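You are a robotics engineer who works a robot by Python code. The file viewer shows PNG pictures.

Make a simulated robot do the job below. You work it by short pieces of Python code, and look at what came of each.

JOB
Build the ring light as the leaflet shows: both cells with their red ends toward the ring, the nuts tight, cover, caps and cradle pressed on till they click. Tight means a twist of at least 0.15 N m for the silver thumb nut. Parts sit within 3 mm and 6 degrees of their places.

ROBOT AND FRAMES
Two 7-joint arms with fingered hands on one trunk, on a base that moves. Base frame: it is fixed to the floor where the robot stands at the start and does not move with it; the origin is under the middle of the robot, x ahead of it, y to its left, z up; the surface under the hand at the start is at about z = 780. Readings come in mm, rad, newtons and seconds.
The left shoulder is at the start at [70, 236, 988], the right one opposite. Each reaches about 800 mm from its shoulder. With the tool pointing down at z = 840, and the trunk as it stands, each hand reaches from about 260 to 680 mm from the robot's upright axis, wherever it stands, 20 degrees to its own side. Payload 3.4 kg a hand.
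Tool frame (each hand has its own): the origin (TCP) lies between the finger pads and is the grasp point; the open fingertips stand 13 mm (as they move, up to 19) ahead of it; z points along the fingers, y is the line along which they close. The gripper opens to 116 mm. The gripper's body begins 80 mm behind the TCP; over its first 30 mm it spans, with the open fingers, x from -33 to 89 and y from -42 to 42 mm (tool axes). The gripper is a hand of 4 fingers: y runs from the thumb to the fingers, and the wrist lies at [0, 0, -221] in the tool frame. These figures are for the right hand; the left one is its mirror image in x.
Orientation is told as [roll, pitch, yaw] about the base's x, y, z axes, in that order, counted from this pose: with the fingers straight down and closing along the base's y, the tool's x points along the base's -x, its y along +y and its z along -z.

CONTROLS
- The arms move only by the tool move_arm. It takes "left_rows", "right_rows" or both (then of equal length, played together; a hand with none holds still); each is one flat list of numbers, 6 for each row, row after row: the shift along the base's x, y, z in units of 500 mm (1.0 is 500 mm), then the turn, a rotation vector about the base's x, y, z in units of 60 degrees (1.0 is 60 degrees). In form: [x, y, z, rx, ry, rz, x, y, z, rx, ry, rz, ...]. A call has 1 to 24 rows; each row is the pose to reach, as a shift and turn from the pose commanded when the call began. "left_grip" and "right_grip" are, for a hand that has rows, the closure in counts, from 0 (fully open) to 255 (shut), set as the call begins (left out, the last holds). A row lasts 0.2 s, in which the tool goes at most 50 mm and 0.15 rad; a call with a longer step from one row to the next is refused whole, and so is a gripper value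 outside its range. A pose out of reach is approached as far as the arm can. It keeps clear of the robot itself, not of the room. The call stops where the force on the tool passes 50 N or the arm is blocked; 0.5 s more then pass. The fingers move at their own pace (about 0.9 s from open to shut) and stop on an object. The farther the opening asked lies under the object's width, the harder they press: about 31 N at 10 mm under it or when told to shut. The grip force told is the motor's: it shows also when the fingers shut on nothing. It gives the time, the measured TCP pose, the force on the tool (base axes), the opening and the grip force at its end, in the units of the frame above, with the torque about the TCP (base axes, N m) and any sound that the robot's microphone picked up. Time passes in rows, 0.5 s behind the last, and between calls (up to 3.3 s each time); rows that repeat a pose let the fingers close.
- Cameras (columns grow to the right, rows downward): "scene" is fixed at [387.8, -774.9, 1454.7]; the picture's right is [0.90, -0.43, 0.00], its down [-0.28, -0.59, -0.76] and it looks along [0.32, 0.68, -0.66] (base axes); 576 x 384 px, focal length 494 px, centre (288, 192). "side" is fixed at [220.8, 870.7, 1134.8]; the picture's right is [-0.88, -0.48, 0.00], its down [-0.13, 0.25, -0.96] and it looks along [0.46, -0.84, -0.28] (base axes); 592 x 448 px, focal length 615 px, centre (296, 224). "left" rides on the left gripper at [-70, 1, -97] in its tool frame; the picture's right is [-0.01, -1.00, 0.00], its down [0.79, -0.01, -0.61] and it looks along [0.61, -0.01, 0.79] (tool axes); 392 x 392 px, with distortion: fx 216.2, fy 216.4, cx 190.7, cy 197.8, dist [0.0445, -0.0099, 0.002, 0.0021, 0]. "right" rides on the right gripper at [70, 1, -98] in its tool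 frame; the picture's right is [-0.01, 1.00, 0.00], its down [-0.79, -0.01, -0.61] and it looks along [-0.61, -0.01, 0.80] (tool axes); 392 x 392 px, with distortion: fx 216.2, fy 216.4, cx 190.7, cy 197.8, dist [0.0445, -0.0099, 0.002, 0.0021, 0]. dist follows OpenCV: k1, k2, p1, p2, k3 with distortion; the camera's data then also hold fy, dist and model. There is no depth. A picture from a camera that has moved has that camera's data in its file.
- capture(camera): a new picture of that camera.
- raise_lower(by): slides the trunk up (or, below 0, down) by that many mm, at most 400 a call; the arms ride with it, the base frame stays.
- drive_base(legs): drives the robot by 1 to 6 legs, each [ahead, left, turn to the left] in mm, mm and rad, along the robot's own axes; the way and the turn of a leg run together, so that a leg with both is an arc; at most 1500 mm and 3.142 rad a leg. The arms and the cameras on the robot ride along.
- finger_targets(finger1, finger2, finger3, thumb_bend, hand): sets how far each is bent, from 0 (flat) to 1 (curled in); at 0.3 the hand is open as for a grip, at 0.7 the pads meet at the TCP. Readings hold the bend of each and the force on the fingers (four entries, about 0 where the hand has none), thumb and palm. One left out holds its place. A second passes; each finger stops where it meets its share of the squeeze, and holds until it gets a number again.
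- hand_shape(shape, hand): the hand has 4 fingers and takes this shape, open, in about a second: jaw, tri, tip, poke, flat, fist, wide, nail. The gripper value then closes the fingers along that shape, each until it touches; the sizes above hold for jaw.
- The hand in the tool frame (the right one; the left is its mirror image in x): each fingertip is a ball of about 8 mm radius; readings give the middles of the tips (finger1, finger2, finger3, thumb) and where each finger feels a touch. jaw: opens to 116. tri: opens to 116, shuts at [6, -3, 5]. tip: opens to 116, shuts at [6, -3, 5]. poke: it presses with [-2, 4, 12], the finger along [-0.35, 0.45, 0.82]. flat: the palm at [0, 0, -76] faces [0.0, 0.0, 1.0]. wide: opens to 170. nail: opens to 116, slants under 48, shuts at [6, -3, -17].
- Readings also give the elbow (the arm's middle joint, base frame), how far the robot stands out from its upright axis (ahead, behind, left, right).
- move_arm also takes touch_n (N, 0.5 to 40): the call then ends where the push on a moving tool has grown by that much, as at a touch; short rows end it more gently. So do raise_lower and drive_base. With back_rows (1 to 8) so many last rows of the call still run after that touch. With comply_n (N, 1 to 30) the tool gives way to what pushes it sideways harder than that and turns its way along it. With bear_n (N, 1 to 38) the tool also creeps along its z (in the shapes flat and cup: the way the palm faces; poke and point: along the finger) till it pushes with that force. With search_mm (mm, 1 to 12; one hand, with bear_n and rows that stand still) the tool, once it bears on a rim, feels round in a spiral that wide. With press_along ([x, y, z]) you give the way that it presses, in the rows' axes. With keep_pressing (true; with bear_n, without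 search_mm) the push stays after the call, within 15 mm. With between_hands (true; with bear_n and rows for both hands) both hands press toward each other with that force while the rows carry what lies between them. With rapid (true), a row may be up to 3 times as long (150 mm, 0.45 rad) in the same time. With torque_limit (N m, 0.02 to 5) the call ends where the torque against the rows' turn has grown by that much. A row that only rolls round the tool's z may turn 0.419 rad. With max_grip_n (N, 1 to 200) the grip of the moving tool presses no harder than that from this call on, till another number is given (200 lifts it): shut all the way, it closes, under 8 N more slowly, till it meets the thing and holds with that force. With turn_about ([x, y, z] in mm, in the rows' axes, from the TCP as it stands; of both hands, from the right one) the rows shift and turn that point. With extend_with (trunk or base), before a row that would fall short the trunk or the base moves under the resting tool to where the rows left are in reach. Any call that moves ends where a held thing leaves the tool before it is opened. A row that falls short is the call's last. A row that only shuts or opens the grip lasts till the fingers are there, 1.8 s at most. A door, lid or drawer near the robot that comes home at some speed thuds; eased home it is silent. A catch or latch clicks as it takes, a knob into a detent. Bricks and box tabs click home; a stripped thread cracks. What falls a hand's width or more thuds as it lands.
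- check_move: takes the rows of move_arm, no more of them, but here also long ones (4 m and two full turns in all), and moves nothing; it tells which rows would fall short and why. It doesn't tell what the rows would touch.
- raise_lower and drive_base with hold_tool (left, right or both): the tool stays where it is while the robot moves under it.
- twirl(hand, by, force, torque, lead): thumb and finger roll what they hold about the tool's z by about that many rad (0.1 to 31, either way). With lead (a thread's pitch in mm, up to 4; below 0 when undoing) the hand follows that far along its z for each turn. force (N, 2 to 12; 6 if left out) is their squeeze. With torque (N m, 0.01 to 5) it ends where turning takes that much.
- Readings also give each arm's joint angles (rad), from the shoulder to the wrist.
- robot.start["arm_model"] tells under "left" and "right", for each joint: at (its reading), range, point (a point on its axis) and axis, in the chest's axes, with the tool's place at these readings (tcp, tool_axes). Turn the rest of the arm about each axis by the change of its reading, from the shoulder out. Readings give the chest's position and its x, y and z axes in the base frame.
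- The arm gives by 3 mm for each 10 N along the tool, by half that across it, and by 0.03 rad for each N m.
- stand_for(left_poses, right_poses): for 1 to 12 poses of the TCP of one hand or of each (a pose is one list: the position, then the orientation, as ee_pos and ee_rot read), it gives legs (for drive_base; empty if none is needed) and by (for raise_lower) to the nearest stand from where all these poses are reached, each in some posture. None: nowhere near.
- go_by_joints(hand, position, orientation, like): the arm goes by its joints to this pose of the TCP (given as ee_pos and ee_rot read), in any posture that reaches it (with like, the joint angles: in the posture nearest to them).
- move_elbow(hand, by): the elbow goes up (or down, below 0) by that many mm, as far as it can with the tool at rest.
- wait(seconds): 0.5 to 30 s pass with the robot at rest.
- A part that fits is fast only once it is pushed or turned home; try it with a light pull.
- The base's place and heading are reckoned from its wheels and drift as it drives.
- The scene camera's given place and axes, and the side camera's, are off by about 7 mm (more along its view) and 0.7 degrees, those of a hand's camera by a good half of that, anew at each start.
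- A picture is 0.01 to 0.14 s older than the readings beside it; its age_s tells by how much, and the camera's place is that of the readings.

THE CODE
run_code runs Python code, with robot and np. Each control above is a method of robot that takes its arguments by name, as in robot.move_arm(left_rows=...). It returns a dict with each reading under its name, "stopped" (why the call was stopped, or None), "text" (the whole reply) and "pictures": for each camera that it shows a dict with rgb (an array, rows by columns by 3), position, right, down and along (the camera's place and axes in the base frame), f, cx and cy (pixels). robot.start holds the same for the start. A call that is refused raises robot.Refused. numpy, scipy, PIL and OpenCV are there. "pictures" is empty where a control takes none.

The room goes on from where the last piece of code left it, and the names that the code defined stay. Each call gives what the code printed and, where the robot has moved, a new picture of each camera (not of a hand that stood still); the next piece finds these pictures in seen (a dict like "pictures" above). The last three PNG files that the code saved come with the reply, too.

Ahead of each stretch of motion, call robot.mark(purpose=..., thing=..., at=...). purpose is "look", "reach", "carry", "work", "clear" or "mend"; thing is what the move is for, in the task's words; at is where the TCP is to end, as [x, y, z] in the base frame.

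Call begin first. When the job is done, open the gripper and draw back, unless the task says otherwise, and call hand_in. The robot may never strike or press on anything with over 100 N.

Request:
begin()

```text
The code runs in /workdir/runs/start0.
t: 0.0
left_ee_pos: [521.2, 155.1, 1006.2]
left_ee_rot: [0.001, 0.001, -0.001]
left_contact_force: [-0.1, 0.2, -0.3]
left_moment: [-0.01, 0.0, -0.03]
left_finger_gap: 115.9
left_gripper_force: 0.1
left_shape: jaw
left_bend: [0.3, 0.3, 0.3, 0.3]
left_finger forces: [0.0, 0.0, 0.0, 0.1, 0.0, 0.0]
left_fingertips: [[-18.8, 65.3, 5.4], [19.1, 65.8, 4.9], [19.1, -65.8, 4.8], [-19.1, -65.8, 5.2]]
left_joint angles: [1.977, 0.447, -1.415, 1.159, -1.347, 2.011, -0.778]
left_elbow: [308.0, 329.2, 1093.2]
right_ee_pos: [522.5, -201.7, 1104.7]
right_ee_rot: [0.0, 0.001, 0.002]
right_contact_force: [-0.2, -0.4, 0.3]
right_moment: [-0.03, -0.03, -0.02]
right_finger_gap: 116.0
right_gripper_force: 0.0
right_shape: jaw
right_bend: [0.3, 0.3, 0.3, 0.3]
right_finger forces: [0.1, 0.1, 0.0, 0.0, 0.0, 0.0]
right_fingertips: [[19.7, 66.0, 5.1], [-18.6, 66.4, 5.3], [-19.4, -66.4, 4.7], [19.4, -65.4, 5.1]]
right_joint angles: [2.414, 0.234, -2.162, 0.674, -0.801, 2.009, 1.934]
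right_elbow: [260.7, -278.2, 1180.4]
trunk travel left (down, up): [-495.0, 445.0]
robot x, y, heading: [-3.9, -0.3, 0.001]
stands out: [616.0, 263.0, 399.0, 350.0]
chest position: [4.1, -0.5, 988.7]
chest axes: [[1.0, 0.0, -0.0032], [0.0, 1.0, 0.0], [0.0032, 0.0, 1.0]]
at 0 s; pictures: scene, right, left, side
```

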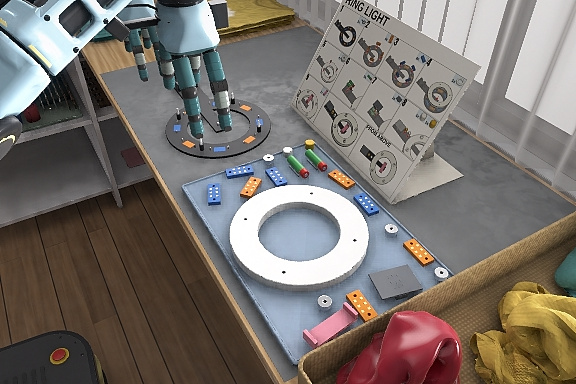

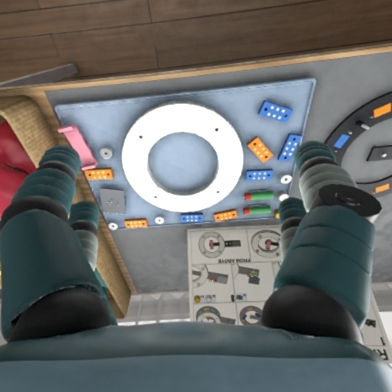

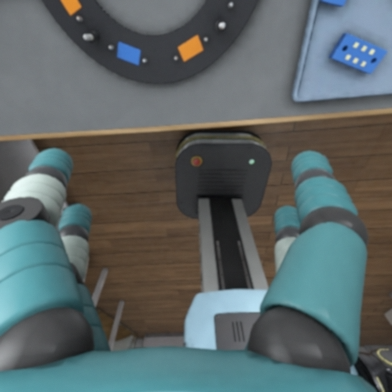

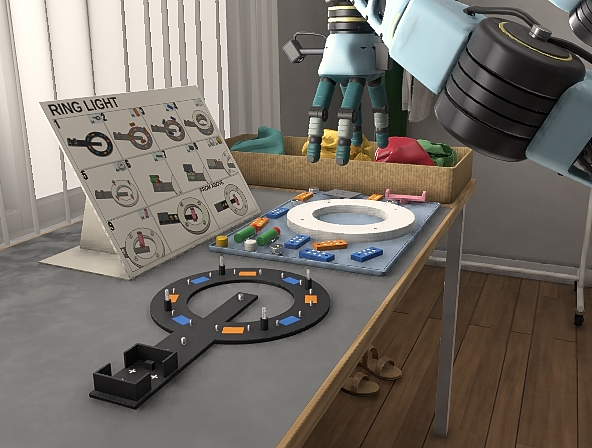

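```python
from PIL import Image
import cv2, os
print(os.getcwd())
print(robot.start.keys())
P=robot.start['pictures']
for k,v in P.items():
    print(k,{a:(b if a!='rgb' else b.shape) for a,b in v.items()})
def save(img,name,box=None,s=3):
    im=Image.fromarray(np.asarray(img).astype(np.uint8))
    if box: im=im.crop(box)
    im=im.resize((int(im.width*s),int(im.height*s)),Image.LANCZOS)
    im.save(name)
save(P['scene']['rgb'],'a.png',(280,0,490,220),6)
save(P['side']['rgb'],'b.png',(30,80,270,290),6)
save(P['right']['rgb'],'c.png',(40,60,340,330),4)
print(robot.start['arm_model'])
```

```text
/workdir/runs/start0
dict_keys(['stopped', 'text', 't', 'left_ee_pos', 'left_ee_rot', 'left_contact_force', 'left_moment', 'left_finger_gap', 'left_gripper_force', 'left_shape', 'left_bend', 'left_finger forces', 'left_fingertips', 'left_joint angles', 'left_elbow', 'right_ee_pos', 'right_ee_rot', 'right_contact_force', 'right_moment', 'right_finger_gap', 'right_gripper_force', 'right_shape', 'right_bend', 'right_finger forces', 'right_fingertips', 'right_joint angles', 'right_elbow', 'trunk travel left (down, up)', 'robot x, y, heading', 'stands out', 'chest position', 'chest axes', 'pictures', 'arm_model'])
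scene {'position': array([ 387.8, -774.9, 1454.7]), 'right': array([ 0.9044, -0.4267,  0.    ]), 'down': array([-0.2796, -0.5926, -0.7555]), 'along': array([ 0.3224,  0.6832, -0.6552]), 'f': 494.3, 'cx': 288.0, 'cy': 192.0, 'age_s': 0.102, 'rgb': (384, 576, 3)}
right {'position': array([ 453.7, -200.2, 1200.1]), 'right': array([0.0104, 1.    , 0.0016]), 'down': array([ 0.7951, -0.0092,  0.6065]), 'along': array([ 0.6064, -0.005 , -0.7952]), 'f': 216.2, 'cx': 190.7, 'cy': 197.8, 'fy': 216.4, 'dist': array([ 0.0445, -0.0099,  0.002 ,  0.0021,  0.    ]), 'model': 'radial', 'age_s': 0.046, 'rgb': (392, 392, 3)}
left {'position': array([ 589. ,  157. , 1102.6]), 'right': array([ 1.02e-02, -1.00e+00, -5.00e-04]), 'down': array([-0.7948, -0.0084,  0.6068]), 'along': array([-0.6068, -0.0058, -0.7949]), 'f': 216.2, 'cx': 190.7, 'cy': 197.8, 'fy': 216.4, 'dist': array([ 0.0445, -0.0099,  0.002 ,  0.0021,  0.    ]), 'model': 'radial', 'age_s': 0.024, 'rgb': (392, 392, 3)}
side {'position': array([ 220.8,  870.7, 1134.8]), 'right': array([-0.8788, -0.4771,  0.    ]), 'down': array([-0.1331,  0.2451, -0.9603]), 'along': array([ 0.4582, -0.844 , -0.2789]), 'f': 615.4, 'cx': 296.0, 'cy': 224.0, 'age_s': 0.075, 'rgb': (448, 592, 3)}
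{'left': {'at': [1.97728, 0.44628, -1.41529, 1.15872, -1.34705, 2.01114, -0.77877], 'range': [[-1.15192, 2.96706], [-0.40143, 2.56563], [-2.56563, 2.56563], [0.03491, 2.51327], [-2.86234, 2.86234], [-2.00713, 2.00713], [-3.00197, 3.00197]], 'point': [[66.8, 169.1, 0.3], [66.8, 236.0, 0.3], [134.7, 271.5, 29.8], [302.6, 328.6, 107.5], [382.0, 287.6, 155.1], [512.7, 154.7, 243.8], [513.0, 154.7, 188.8]], 'axis': [[0.0, -1.0, 0.0], [-0.3983, 0.0, 0.9173], [-0.8274, -0.4316, -0.3593], [0.4548, -0.1397, -0.8795], [-0.6332, 0.6438, -0.4297], [0.7116, 0.7026, 0.004], [-0.0056, -0.0001, 1.0]], 'slides': [False, False, False, False, False, False, False], 'tcp': [513.9, 154.8, 22.4], 'tool_axes': [[-1.0, -0.0002, -0.0056], [-0.0002, 1.0, 0.0001], [0.0056, 0.0001, -1.0]]}, 'right': {'at': [2.41396, 0.23475, -2.16299, 0.67317, -0.80058, 2.00818, 1.93365], 'range': [[-1.15192, 2.96706], [-0.40143, 2.56563], [-2.56563, 2.56563], [0.03491, 2.51327], [-2.86234, 2.86234], [-2.00713, 2.00713], [-3.00197, 3.00197]], 'point': [[66.8, -169.2, 0.3], [66.8, -236.1, 0.3], [119.7, -255.2, 60.1], [258.8, -276.6, 193.0], [340.0, -267.7, 252.8], [514.3, -201.4, 341.3], [514.6, -201.3, 286.3]], 'axis': [[0.0, -1.0, 0.0], [0.7489, 0.0, -0.6627], [0.6445, -0.2326, 0.7283], [-0.5353, 0.5429, 0.6471], [0.8443, 0.3212, 0.4289], [-0.3547, 0.935, -0.0019], [0.0063, 0.0003, -1.0]], 'slides': [False, False, False, False, False, False, False], 'tcp': [515.7, -201.3, 119.9], 'tool_axes': [[-1.0, 0.0003, -0.0063], [0.0003, 1.0, 0.0003], [0.0063, 0.0003, -1.0]]}}
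at 0 s; pictures: a.png, b.png, c.png
```

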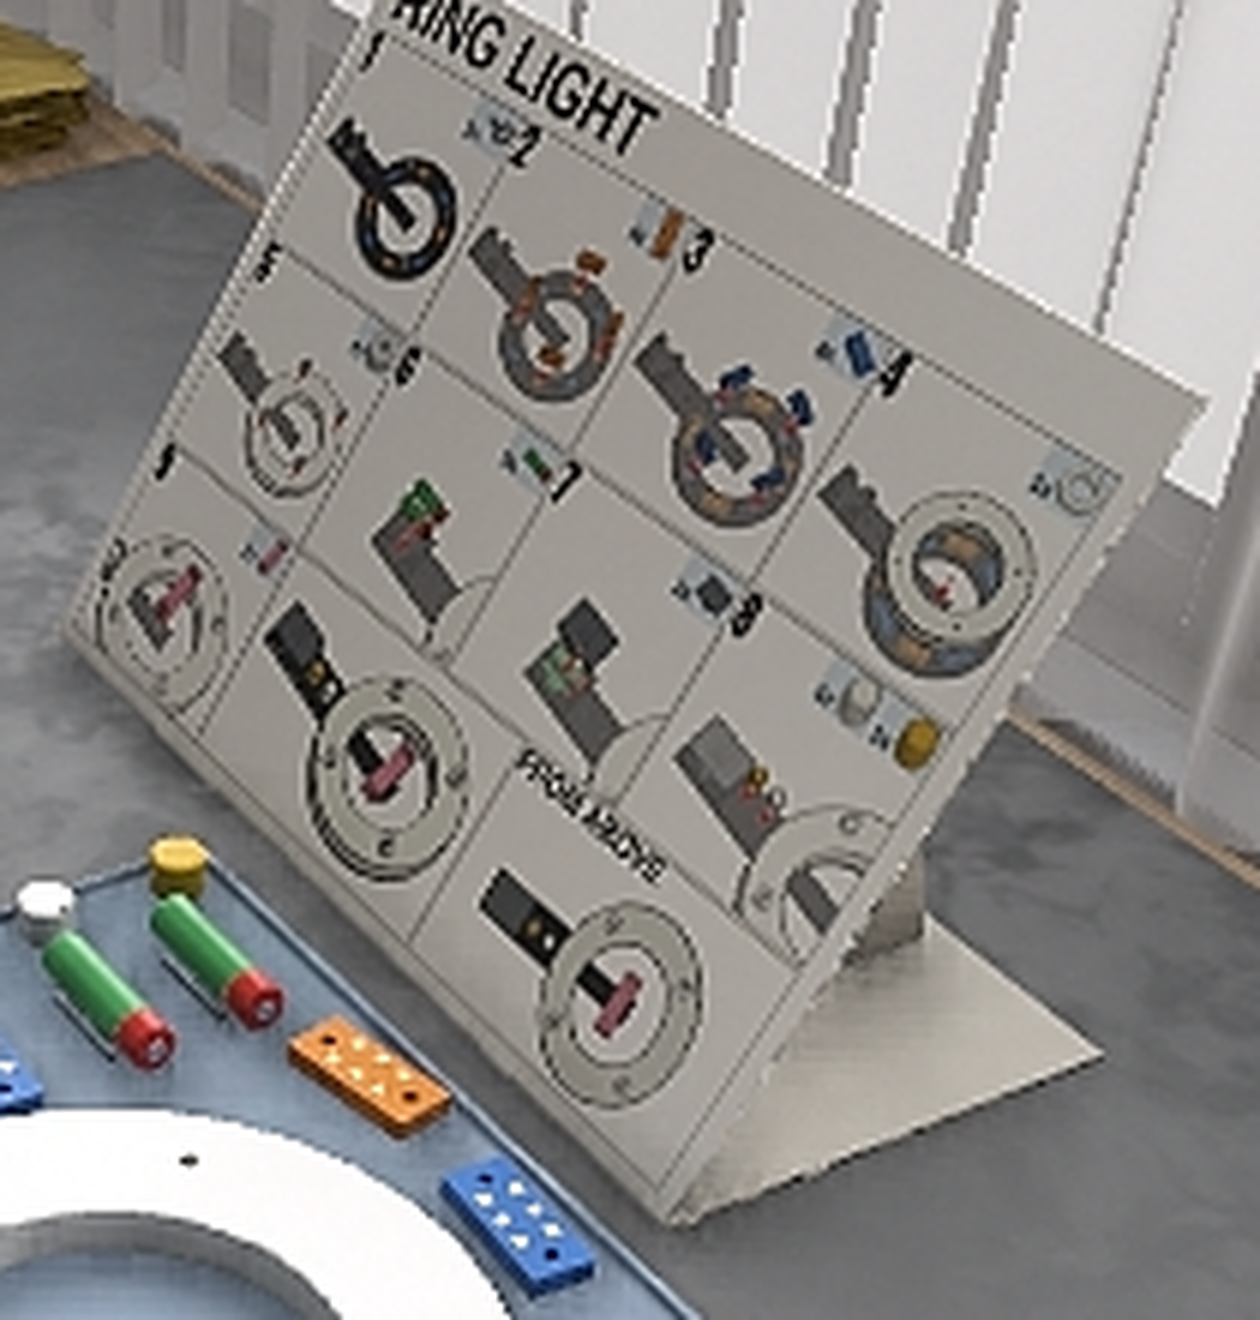

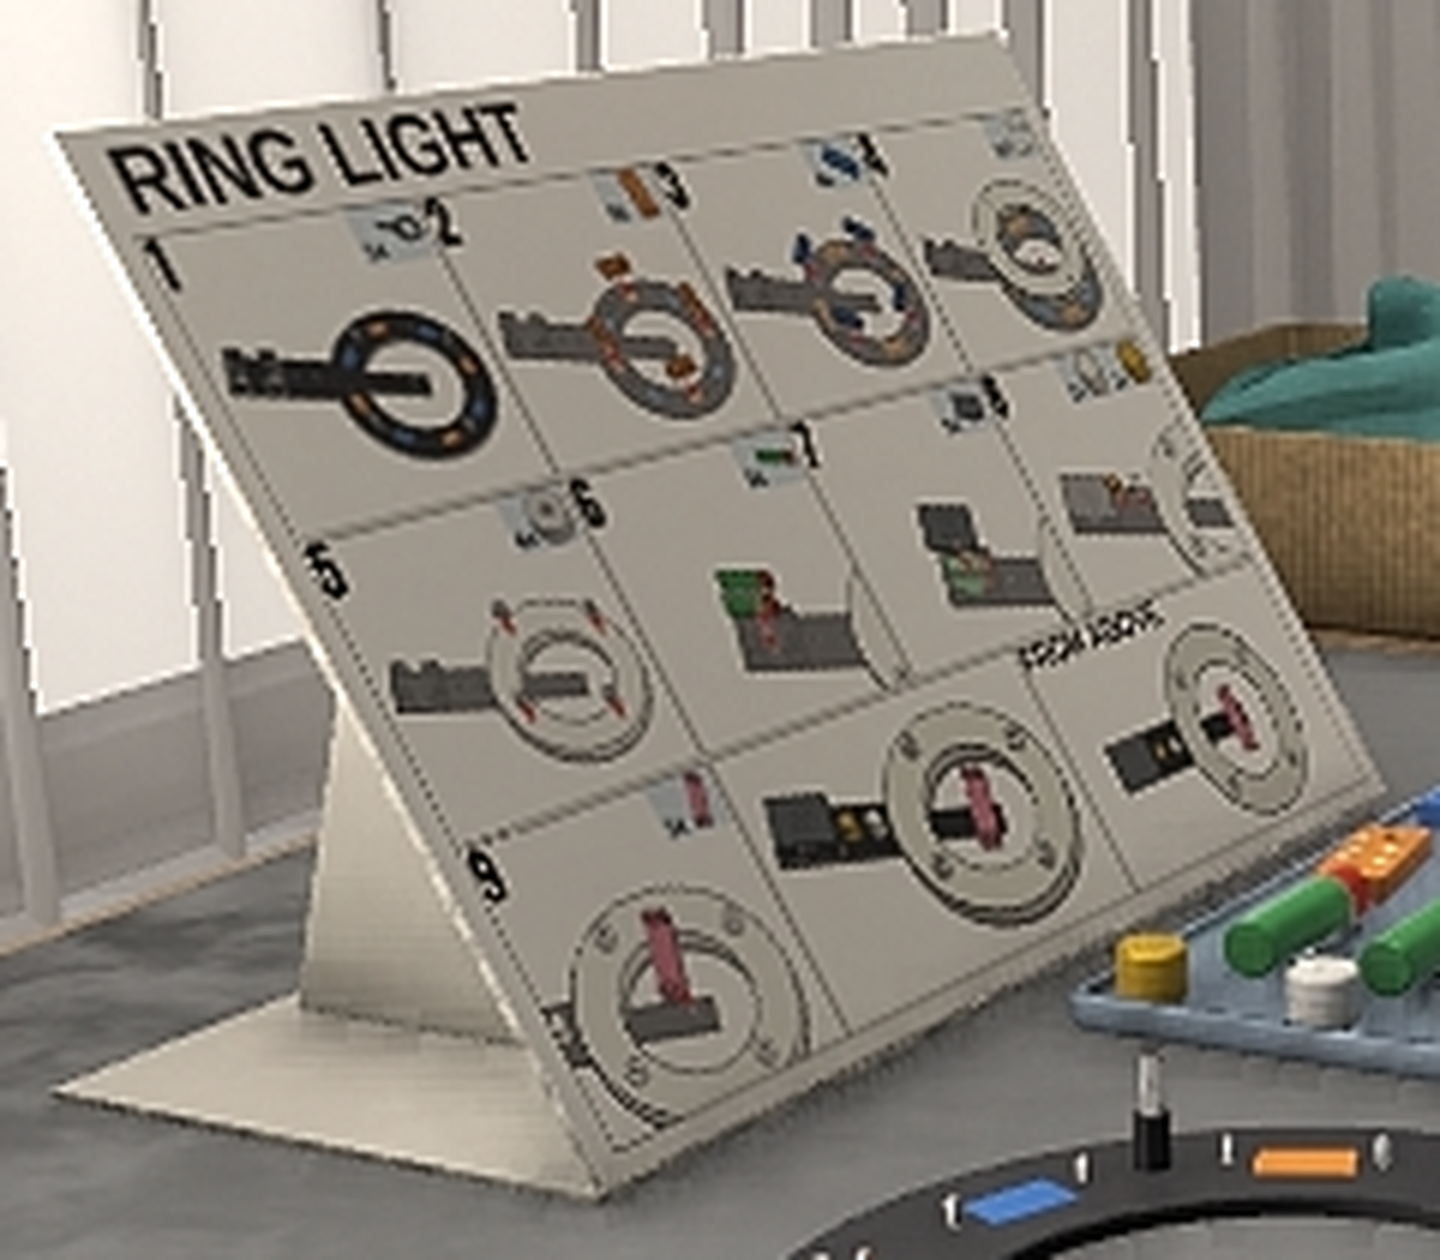

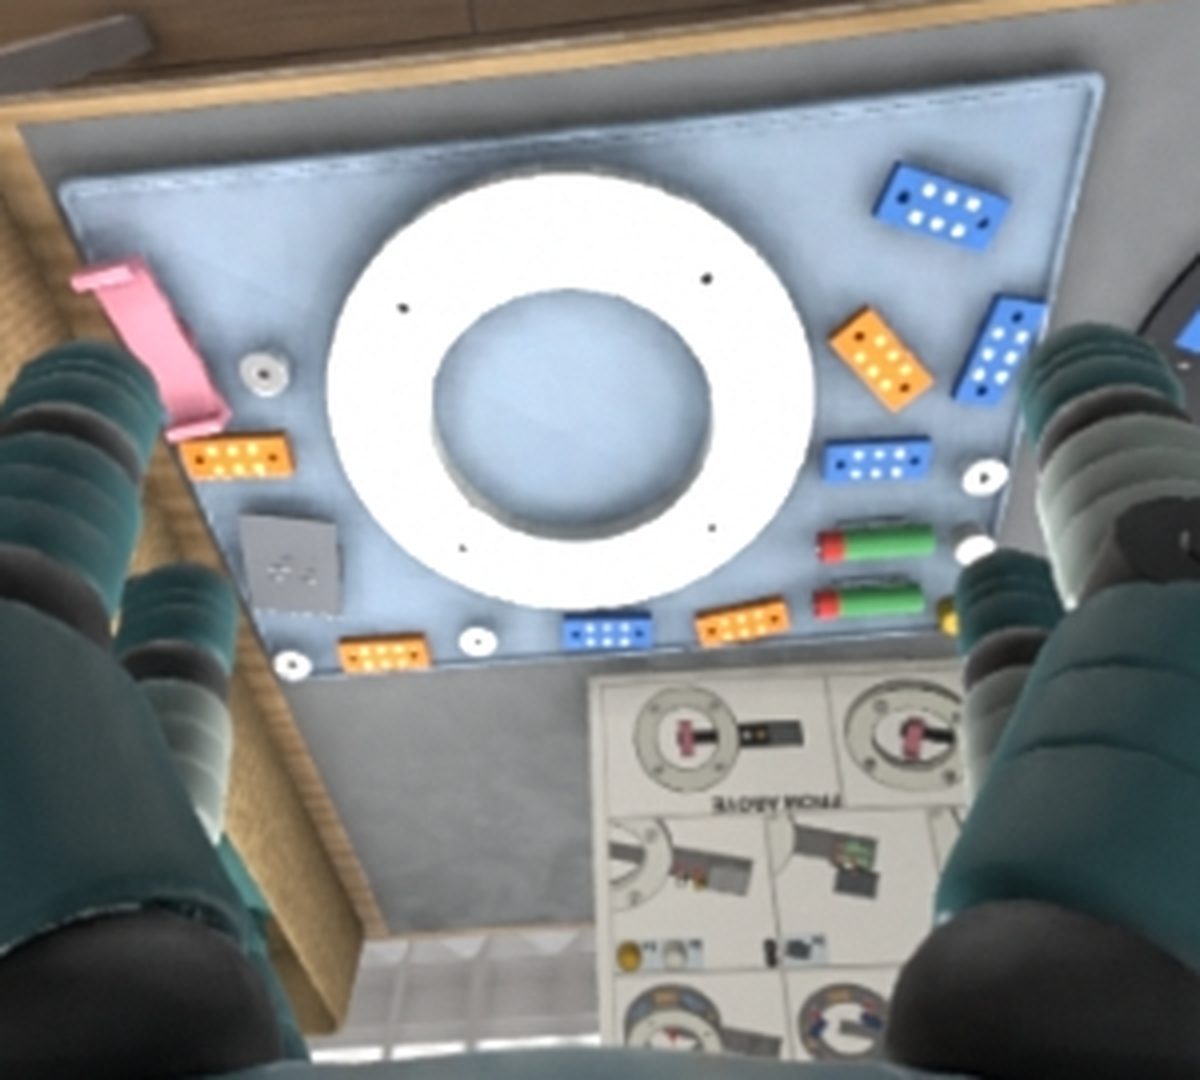

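```python
save(P['side']['rgb'],'a.png',(70,240,350,420),5)
save(P['side']['rgb'],'b.png',(200,170,450,290),6)
save(P['scene']['rgb'],'c.png',(160,80,470,380),4.5)
```

```text
at 0 s; pictures: a.png, b.png, c.png
```

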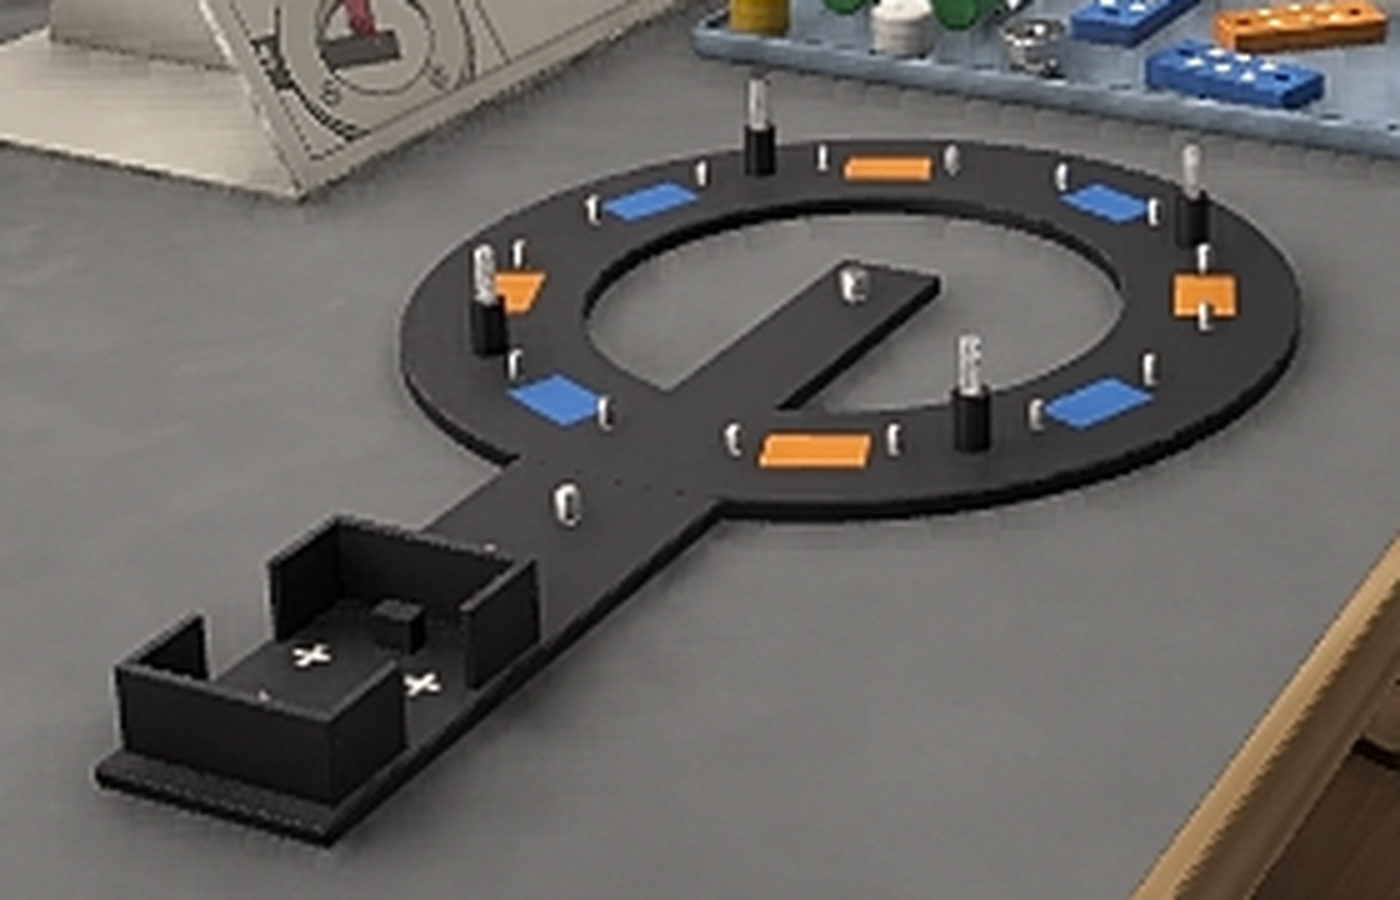

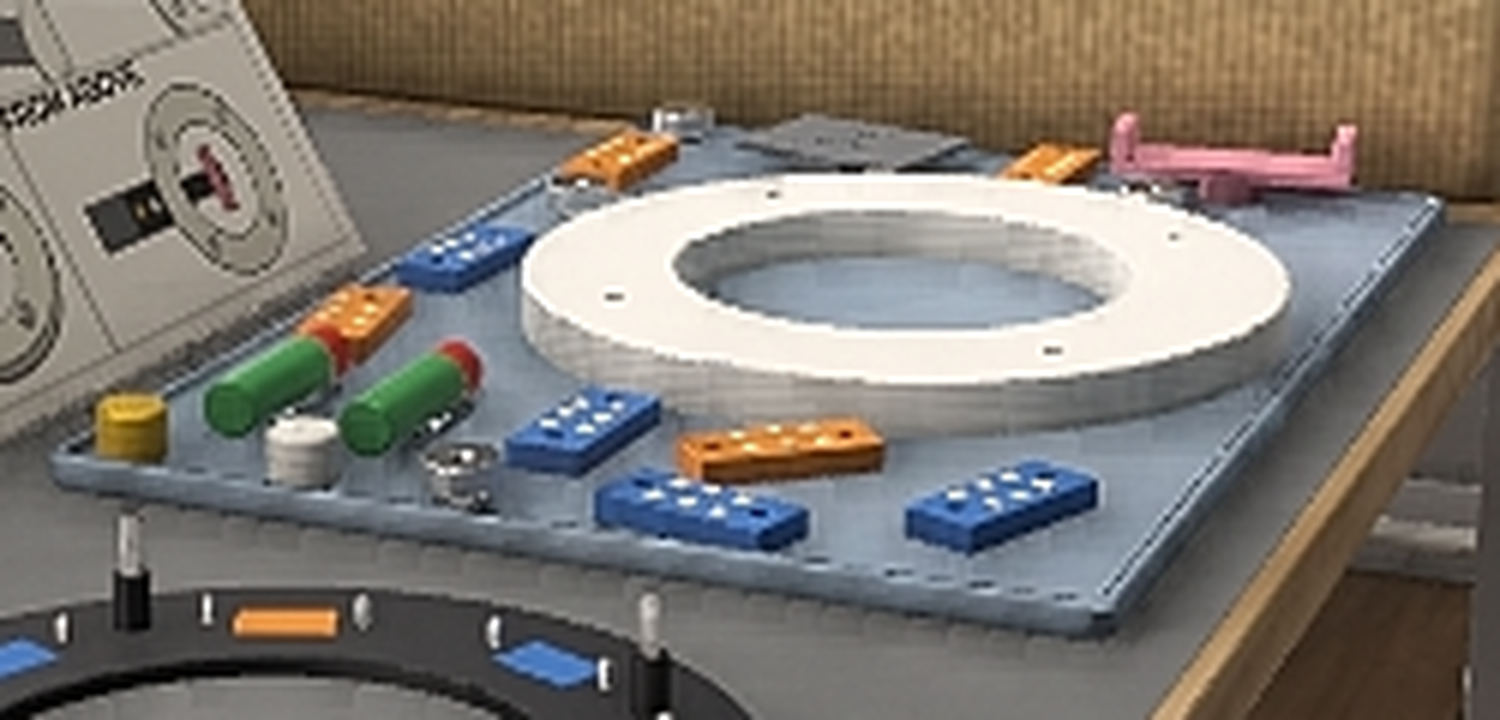

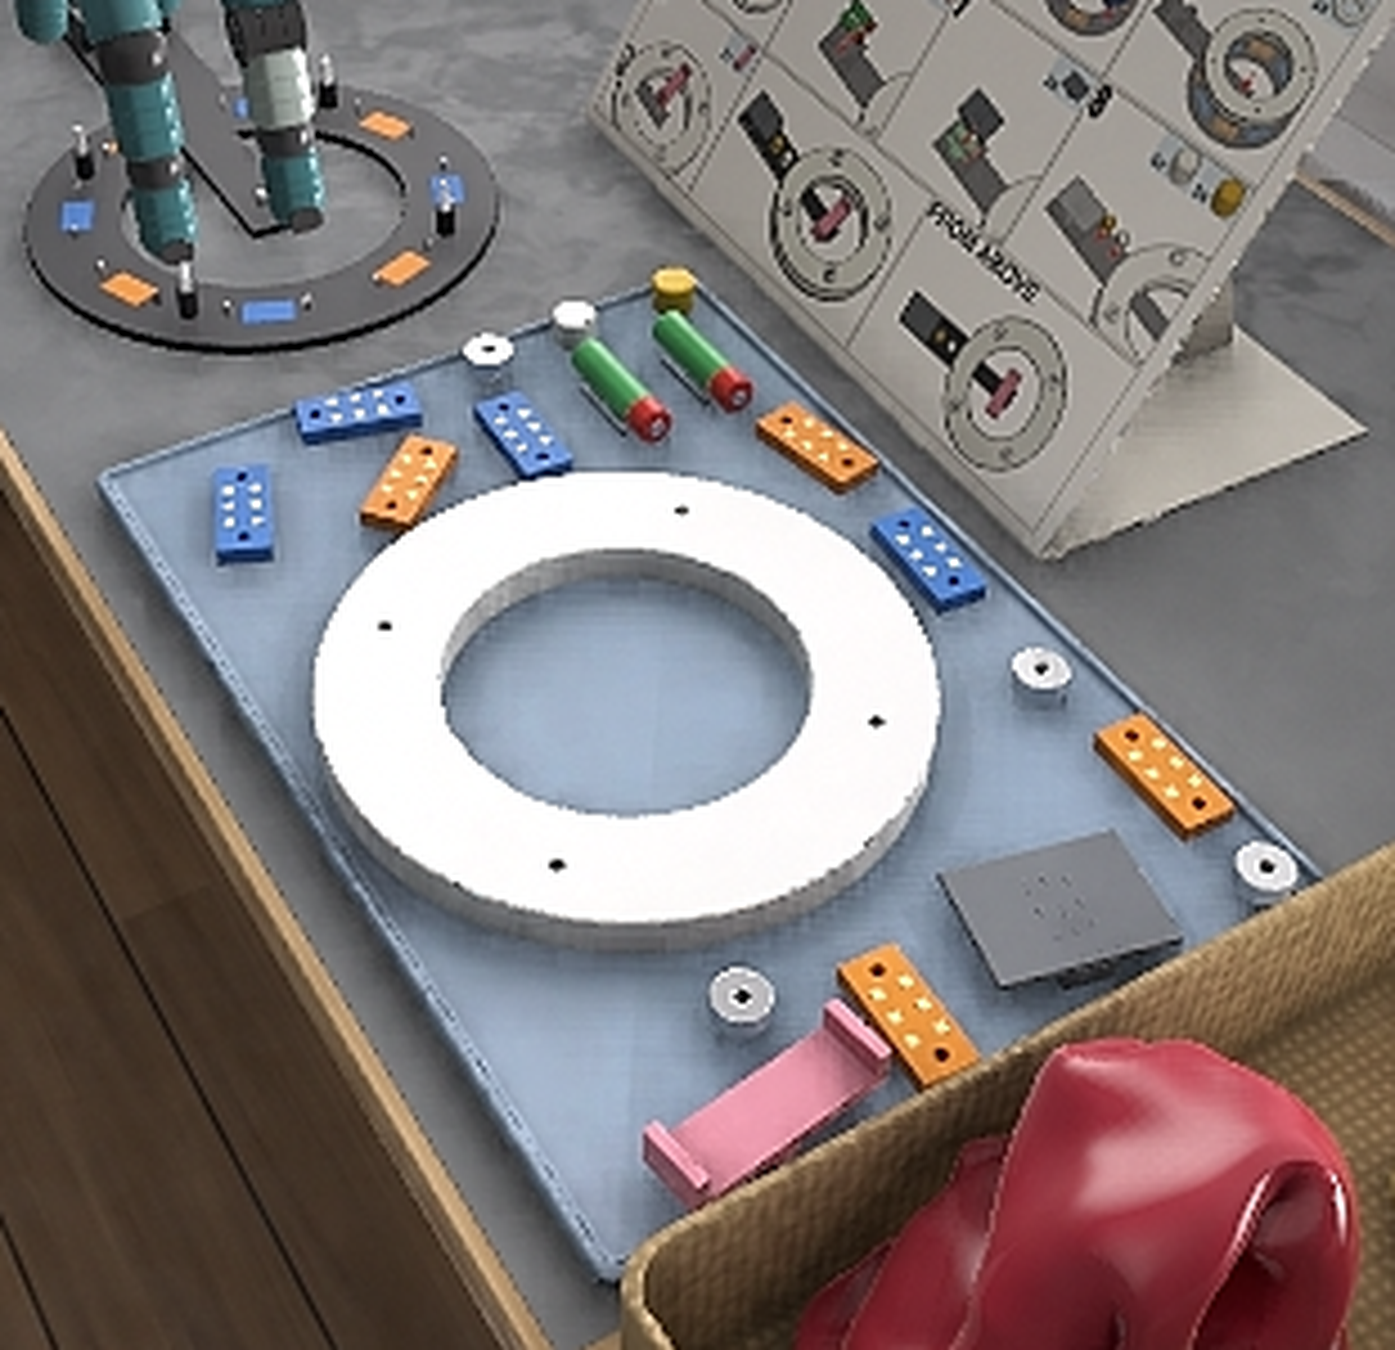

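```python
from scipy.spatial.transform import Rotation as Rot
from scipy.optimize import least_squares
from PIL import ImageDraw
np.set_printoptions(precision=2,suppress=True,linewidth=160)
def camR(c): 
    R=np.array([c['right'],c['down'],c['along']],float)
    U,S,V=np.linalg.svd(R); return U@V
def project(c,X):
    X=np.asarray(X,float); sh=X.shape[:-1]; X=X.reshape(-1,3)
    q=(X-c['position'])@camR(c).T
    x=q[:,0]/q[:,2]; y=q[:,1]/q[:,2]
    if 'dist' in c:
        k1,k2,p1,p2,k3=c['dist']; r2=x*x+y*y
        r2c=np.minimum(r2,4)
        rad=1+k1*r2c+k2*r2c*r2c+k3*r2c**3
        x,y=x*rad+2*p1*x*y+p2*(r2+2*x*x), y*rad+p1*(r2+2*y*y)+2*p2*x*y
    return np.stack([c['f']*x+c['cx'],c.get('fy',c['f'])*y+c['cy']],-1).reshape(sh+(2,))
def ray(c,uv):
    uv=np.asarray(uv,float).reshape(-1,2)
    if 'dist' in c:
        K=np.array([[c['f'],0,c['cx']],[0,c['fy'],c['cy']],[0,0,1]])
        n=cv2.undistortPointsIter(uv.reshape(-1,1,2),K,np.array(c['dist']),None,None,(cv2.TERM_CRITERIA_COUNT|cv2.TERM_CRITERIA_EPS,50,1e-9)).reshape(-1,2)
    else: n=(uv-[c['cx'],c['cy']])/c['f']
    d=np.c_[n,np.ones(len(n))]@camR(c)
    return d/np.linalg.norm(d,axis=1,keepdims=True)
def onz(c,uv,z):
    d=ray(c,uv); t=(z-c['position'][2])/d[:,2]
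    return np.squeeze(c['position']+d*t[:,None])
def tri(obs):
    A=np.zeros((3,3));b=np.zeros(3)
    for c,uv in obs:
        d=ray(c,uv)[0];M=np.eye(3)-np.outer(d,d);A+=M;b+=M@c['position']
    X=np.linalg.solve(A,b)
    return X,[project(c,X)-uv for c,uv in obs]
def ortho(c,z,xr,yr,s=3,grid=20,name=None,marks=()):
    # up = +x, left = +y
    H=int((xr[1]-xr[0])*s);W=int((yr[1]-yr[0])*s)
    xs=xr[1]-(np.arange(H)+.5)/s; ys=yr[1]-(np.arange(W)+.5)/s
    X,Y=np.meshgrid(xs,ys,indexing='ij')
    uv=project(c,np.stack([X,Y,np.full_like(X,z)],-1)).astype(np.float32)
    im=cv2.remap(np.asarray(c['rgb']).astype(np.uint8),uv[...,0],uv[...,1],cv2.INTER_CUBIC)
    if name:
        I=Image.fromarray(im);d=ImageDraw.Draw(I)
        if grid:
            for x in np.arange(np.ceil(xr[0]/grid)*grid,xr[1],grid):
                r=(xr[1]-x)*s; d.line([(0,r),(12,r)],fill=(255,255,0)); d.text((14,r-5),str(int(x)),fill=(255,255,0))
                for y in np.arange(np.ceil(yr[0]/grid)*grid,yr[1],grid):
                    cc=(yr[1]-y)*s; d.point([(cc,r),(cc+1,r),(cc-1,r),(cc,r+1),(cc,r-1)],fill=(255,0,255))
            for y in np.arange(np.ceil(yr[0]/grid)*grid,yr[1],grid):
                cc=(yr[1]-y)*s; d.line([(cc,0),(cc,12)],fill=(255,255,0)); d.text((cc-8,14),str(int(y)),fill=(255,255,0))
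        for m in marks:
            r=(xr[1]-m[0])*s;cc=(yr[1]-m[1])*s
            d.line([(cc-5,r),(cc+5,r)],fill=(255,0,0));d.line([(cc,r-5),(cc,r+5)],fill=(255,0,0))
        I.save(name)
    return im
ortho(P['scene'],788,(380,820),(-440,500),1.6,50,'a.png')
ortho(P['side'],784,(380,820),(-440,500),1.6,50,'b.png')
ortho(P['right'],788,(380,820),(-440,500),1.6,50,'c.png');
```

```text
at 0 s; pictures: a.png, b.png, c.png
```

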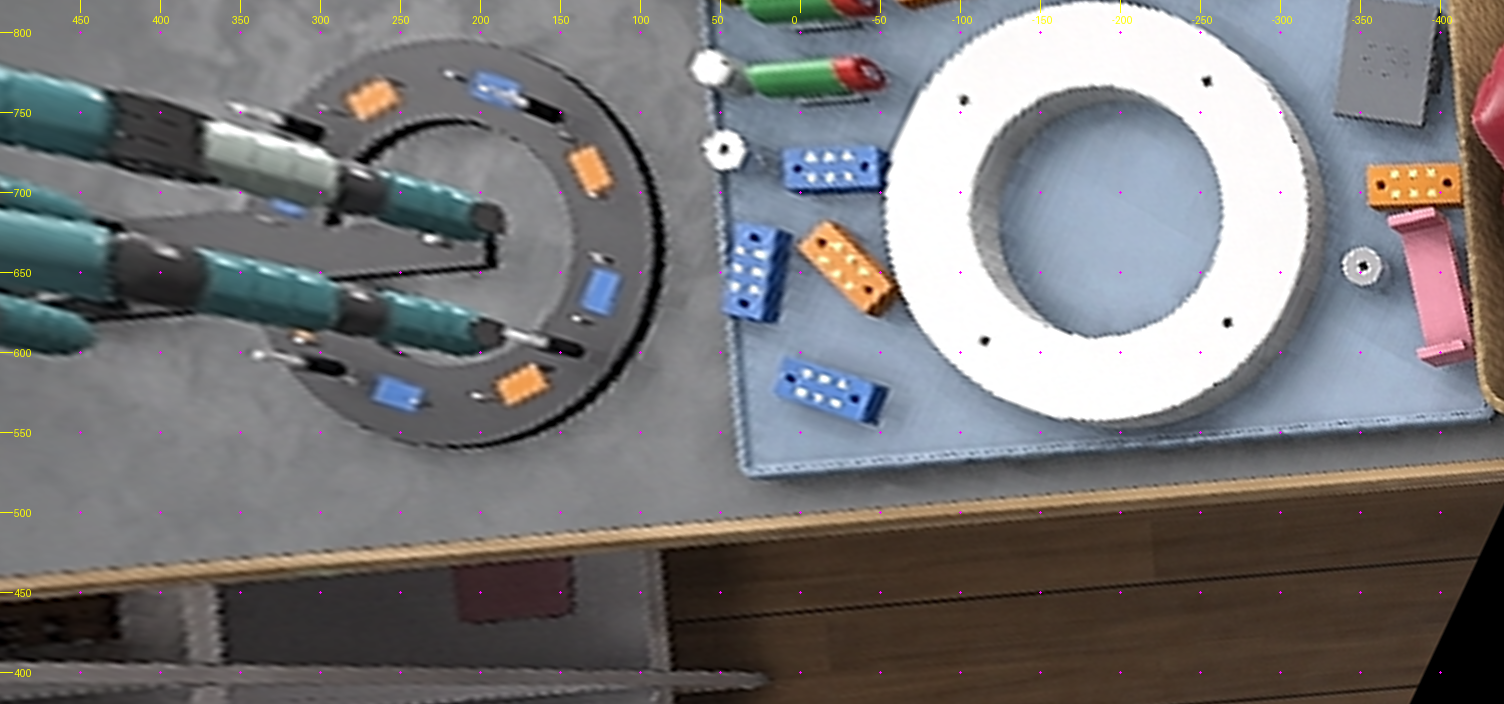

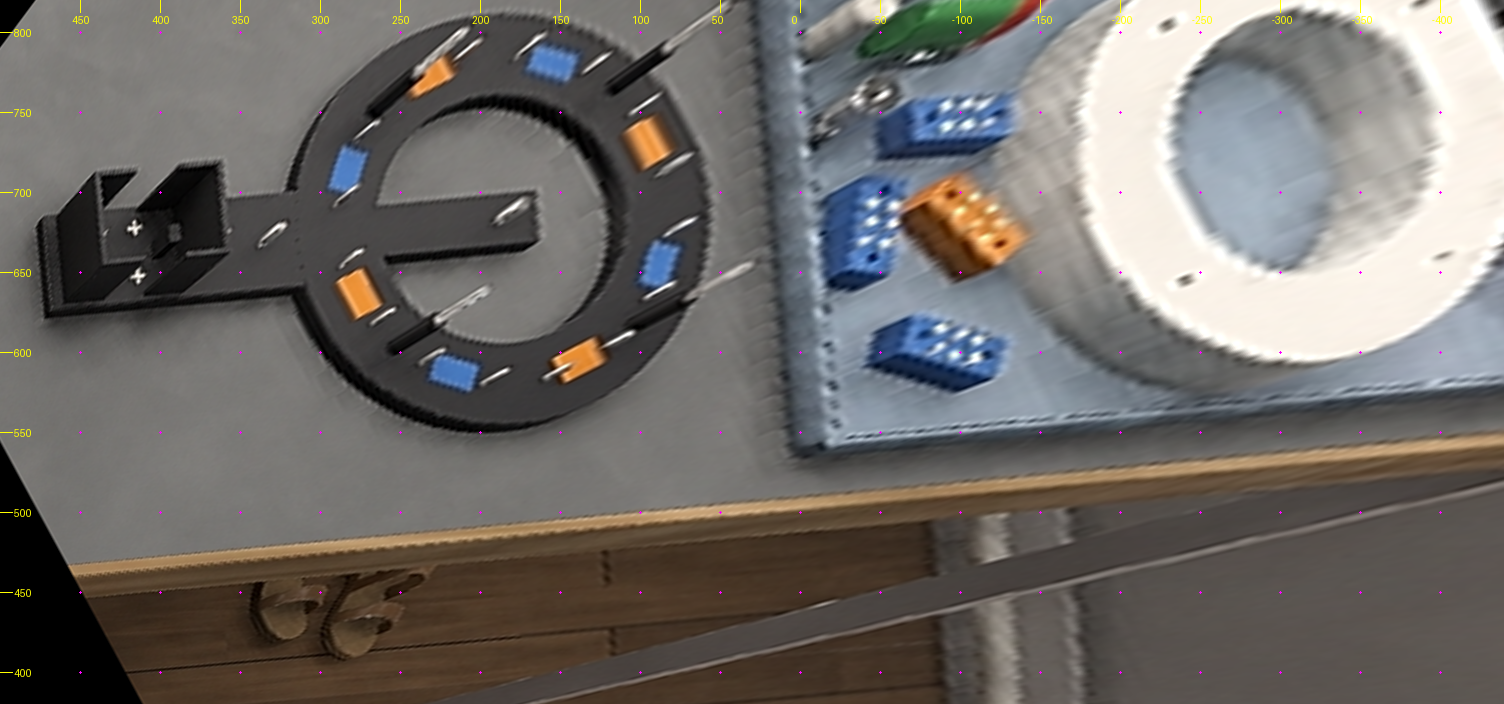

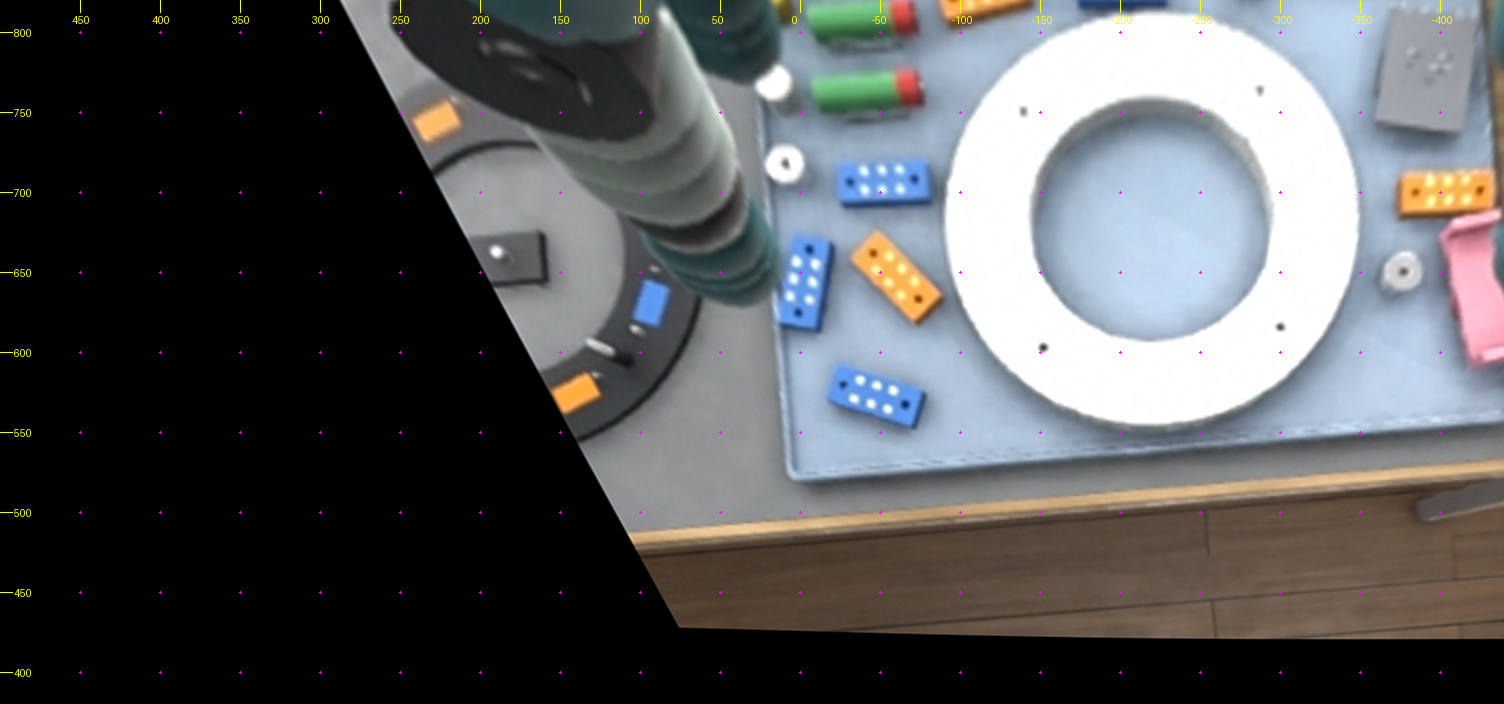

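```python
print('leg',onz(P['side'],(440,436),0))
print('sandals',onz(P['side'],[(345,390),(400,375)],0))
print('shelf scene',onz(P['scene'],[(0,228),(110,198),(152,180)],0))
print('base front scene',onz(P['scene'],[(60,328),(92,345),(0,348)],250),onz(P['scene'],[(60,328),(92,345),(0,348)],300))
print(tri([(P['scene'],(59,356)),(P['left'],(196,161))]))
save(P['left']['rgb'],'a.png',None,3)
save(P['scene']['rgb'],'b.png',None,2.5)
save(P['side']['rgb'],'c.png',None,2.3)
```

```text
leg [ 605.5  -750.72    0.  ]
sandals [[  964.01  -850.34     0.  ]
 [  831.75 -1035.86     0.  ]]
shelf scene [[ -72.88 1045.3     0.  ]
 [ 373.15 1041.75    0.  ]
 [ 571.29 1086.69    0.  ]]
base front scene [[148.13 225.93 250.  ]
 [221.44 131.63 250.  ]
 [ -6.91 229.2  250.  ]] [[158.08 184.39 300.  ]
 [228.35  94.01 300.  ]
 [  9.47 187.52 300.  ]]
(array([139.56, 130.79, 252.97]), [array([1.26, 0.22]), array([-0.26,  0.7 ])])
at 0 s; pictures: a.png, b.png, c.png
```

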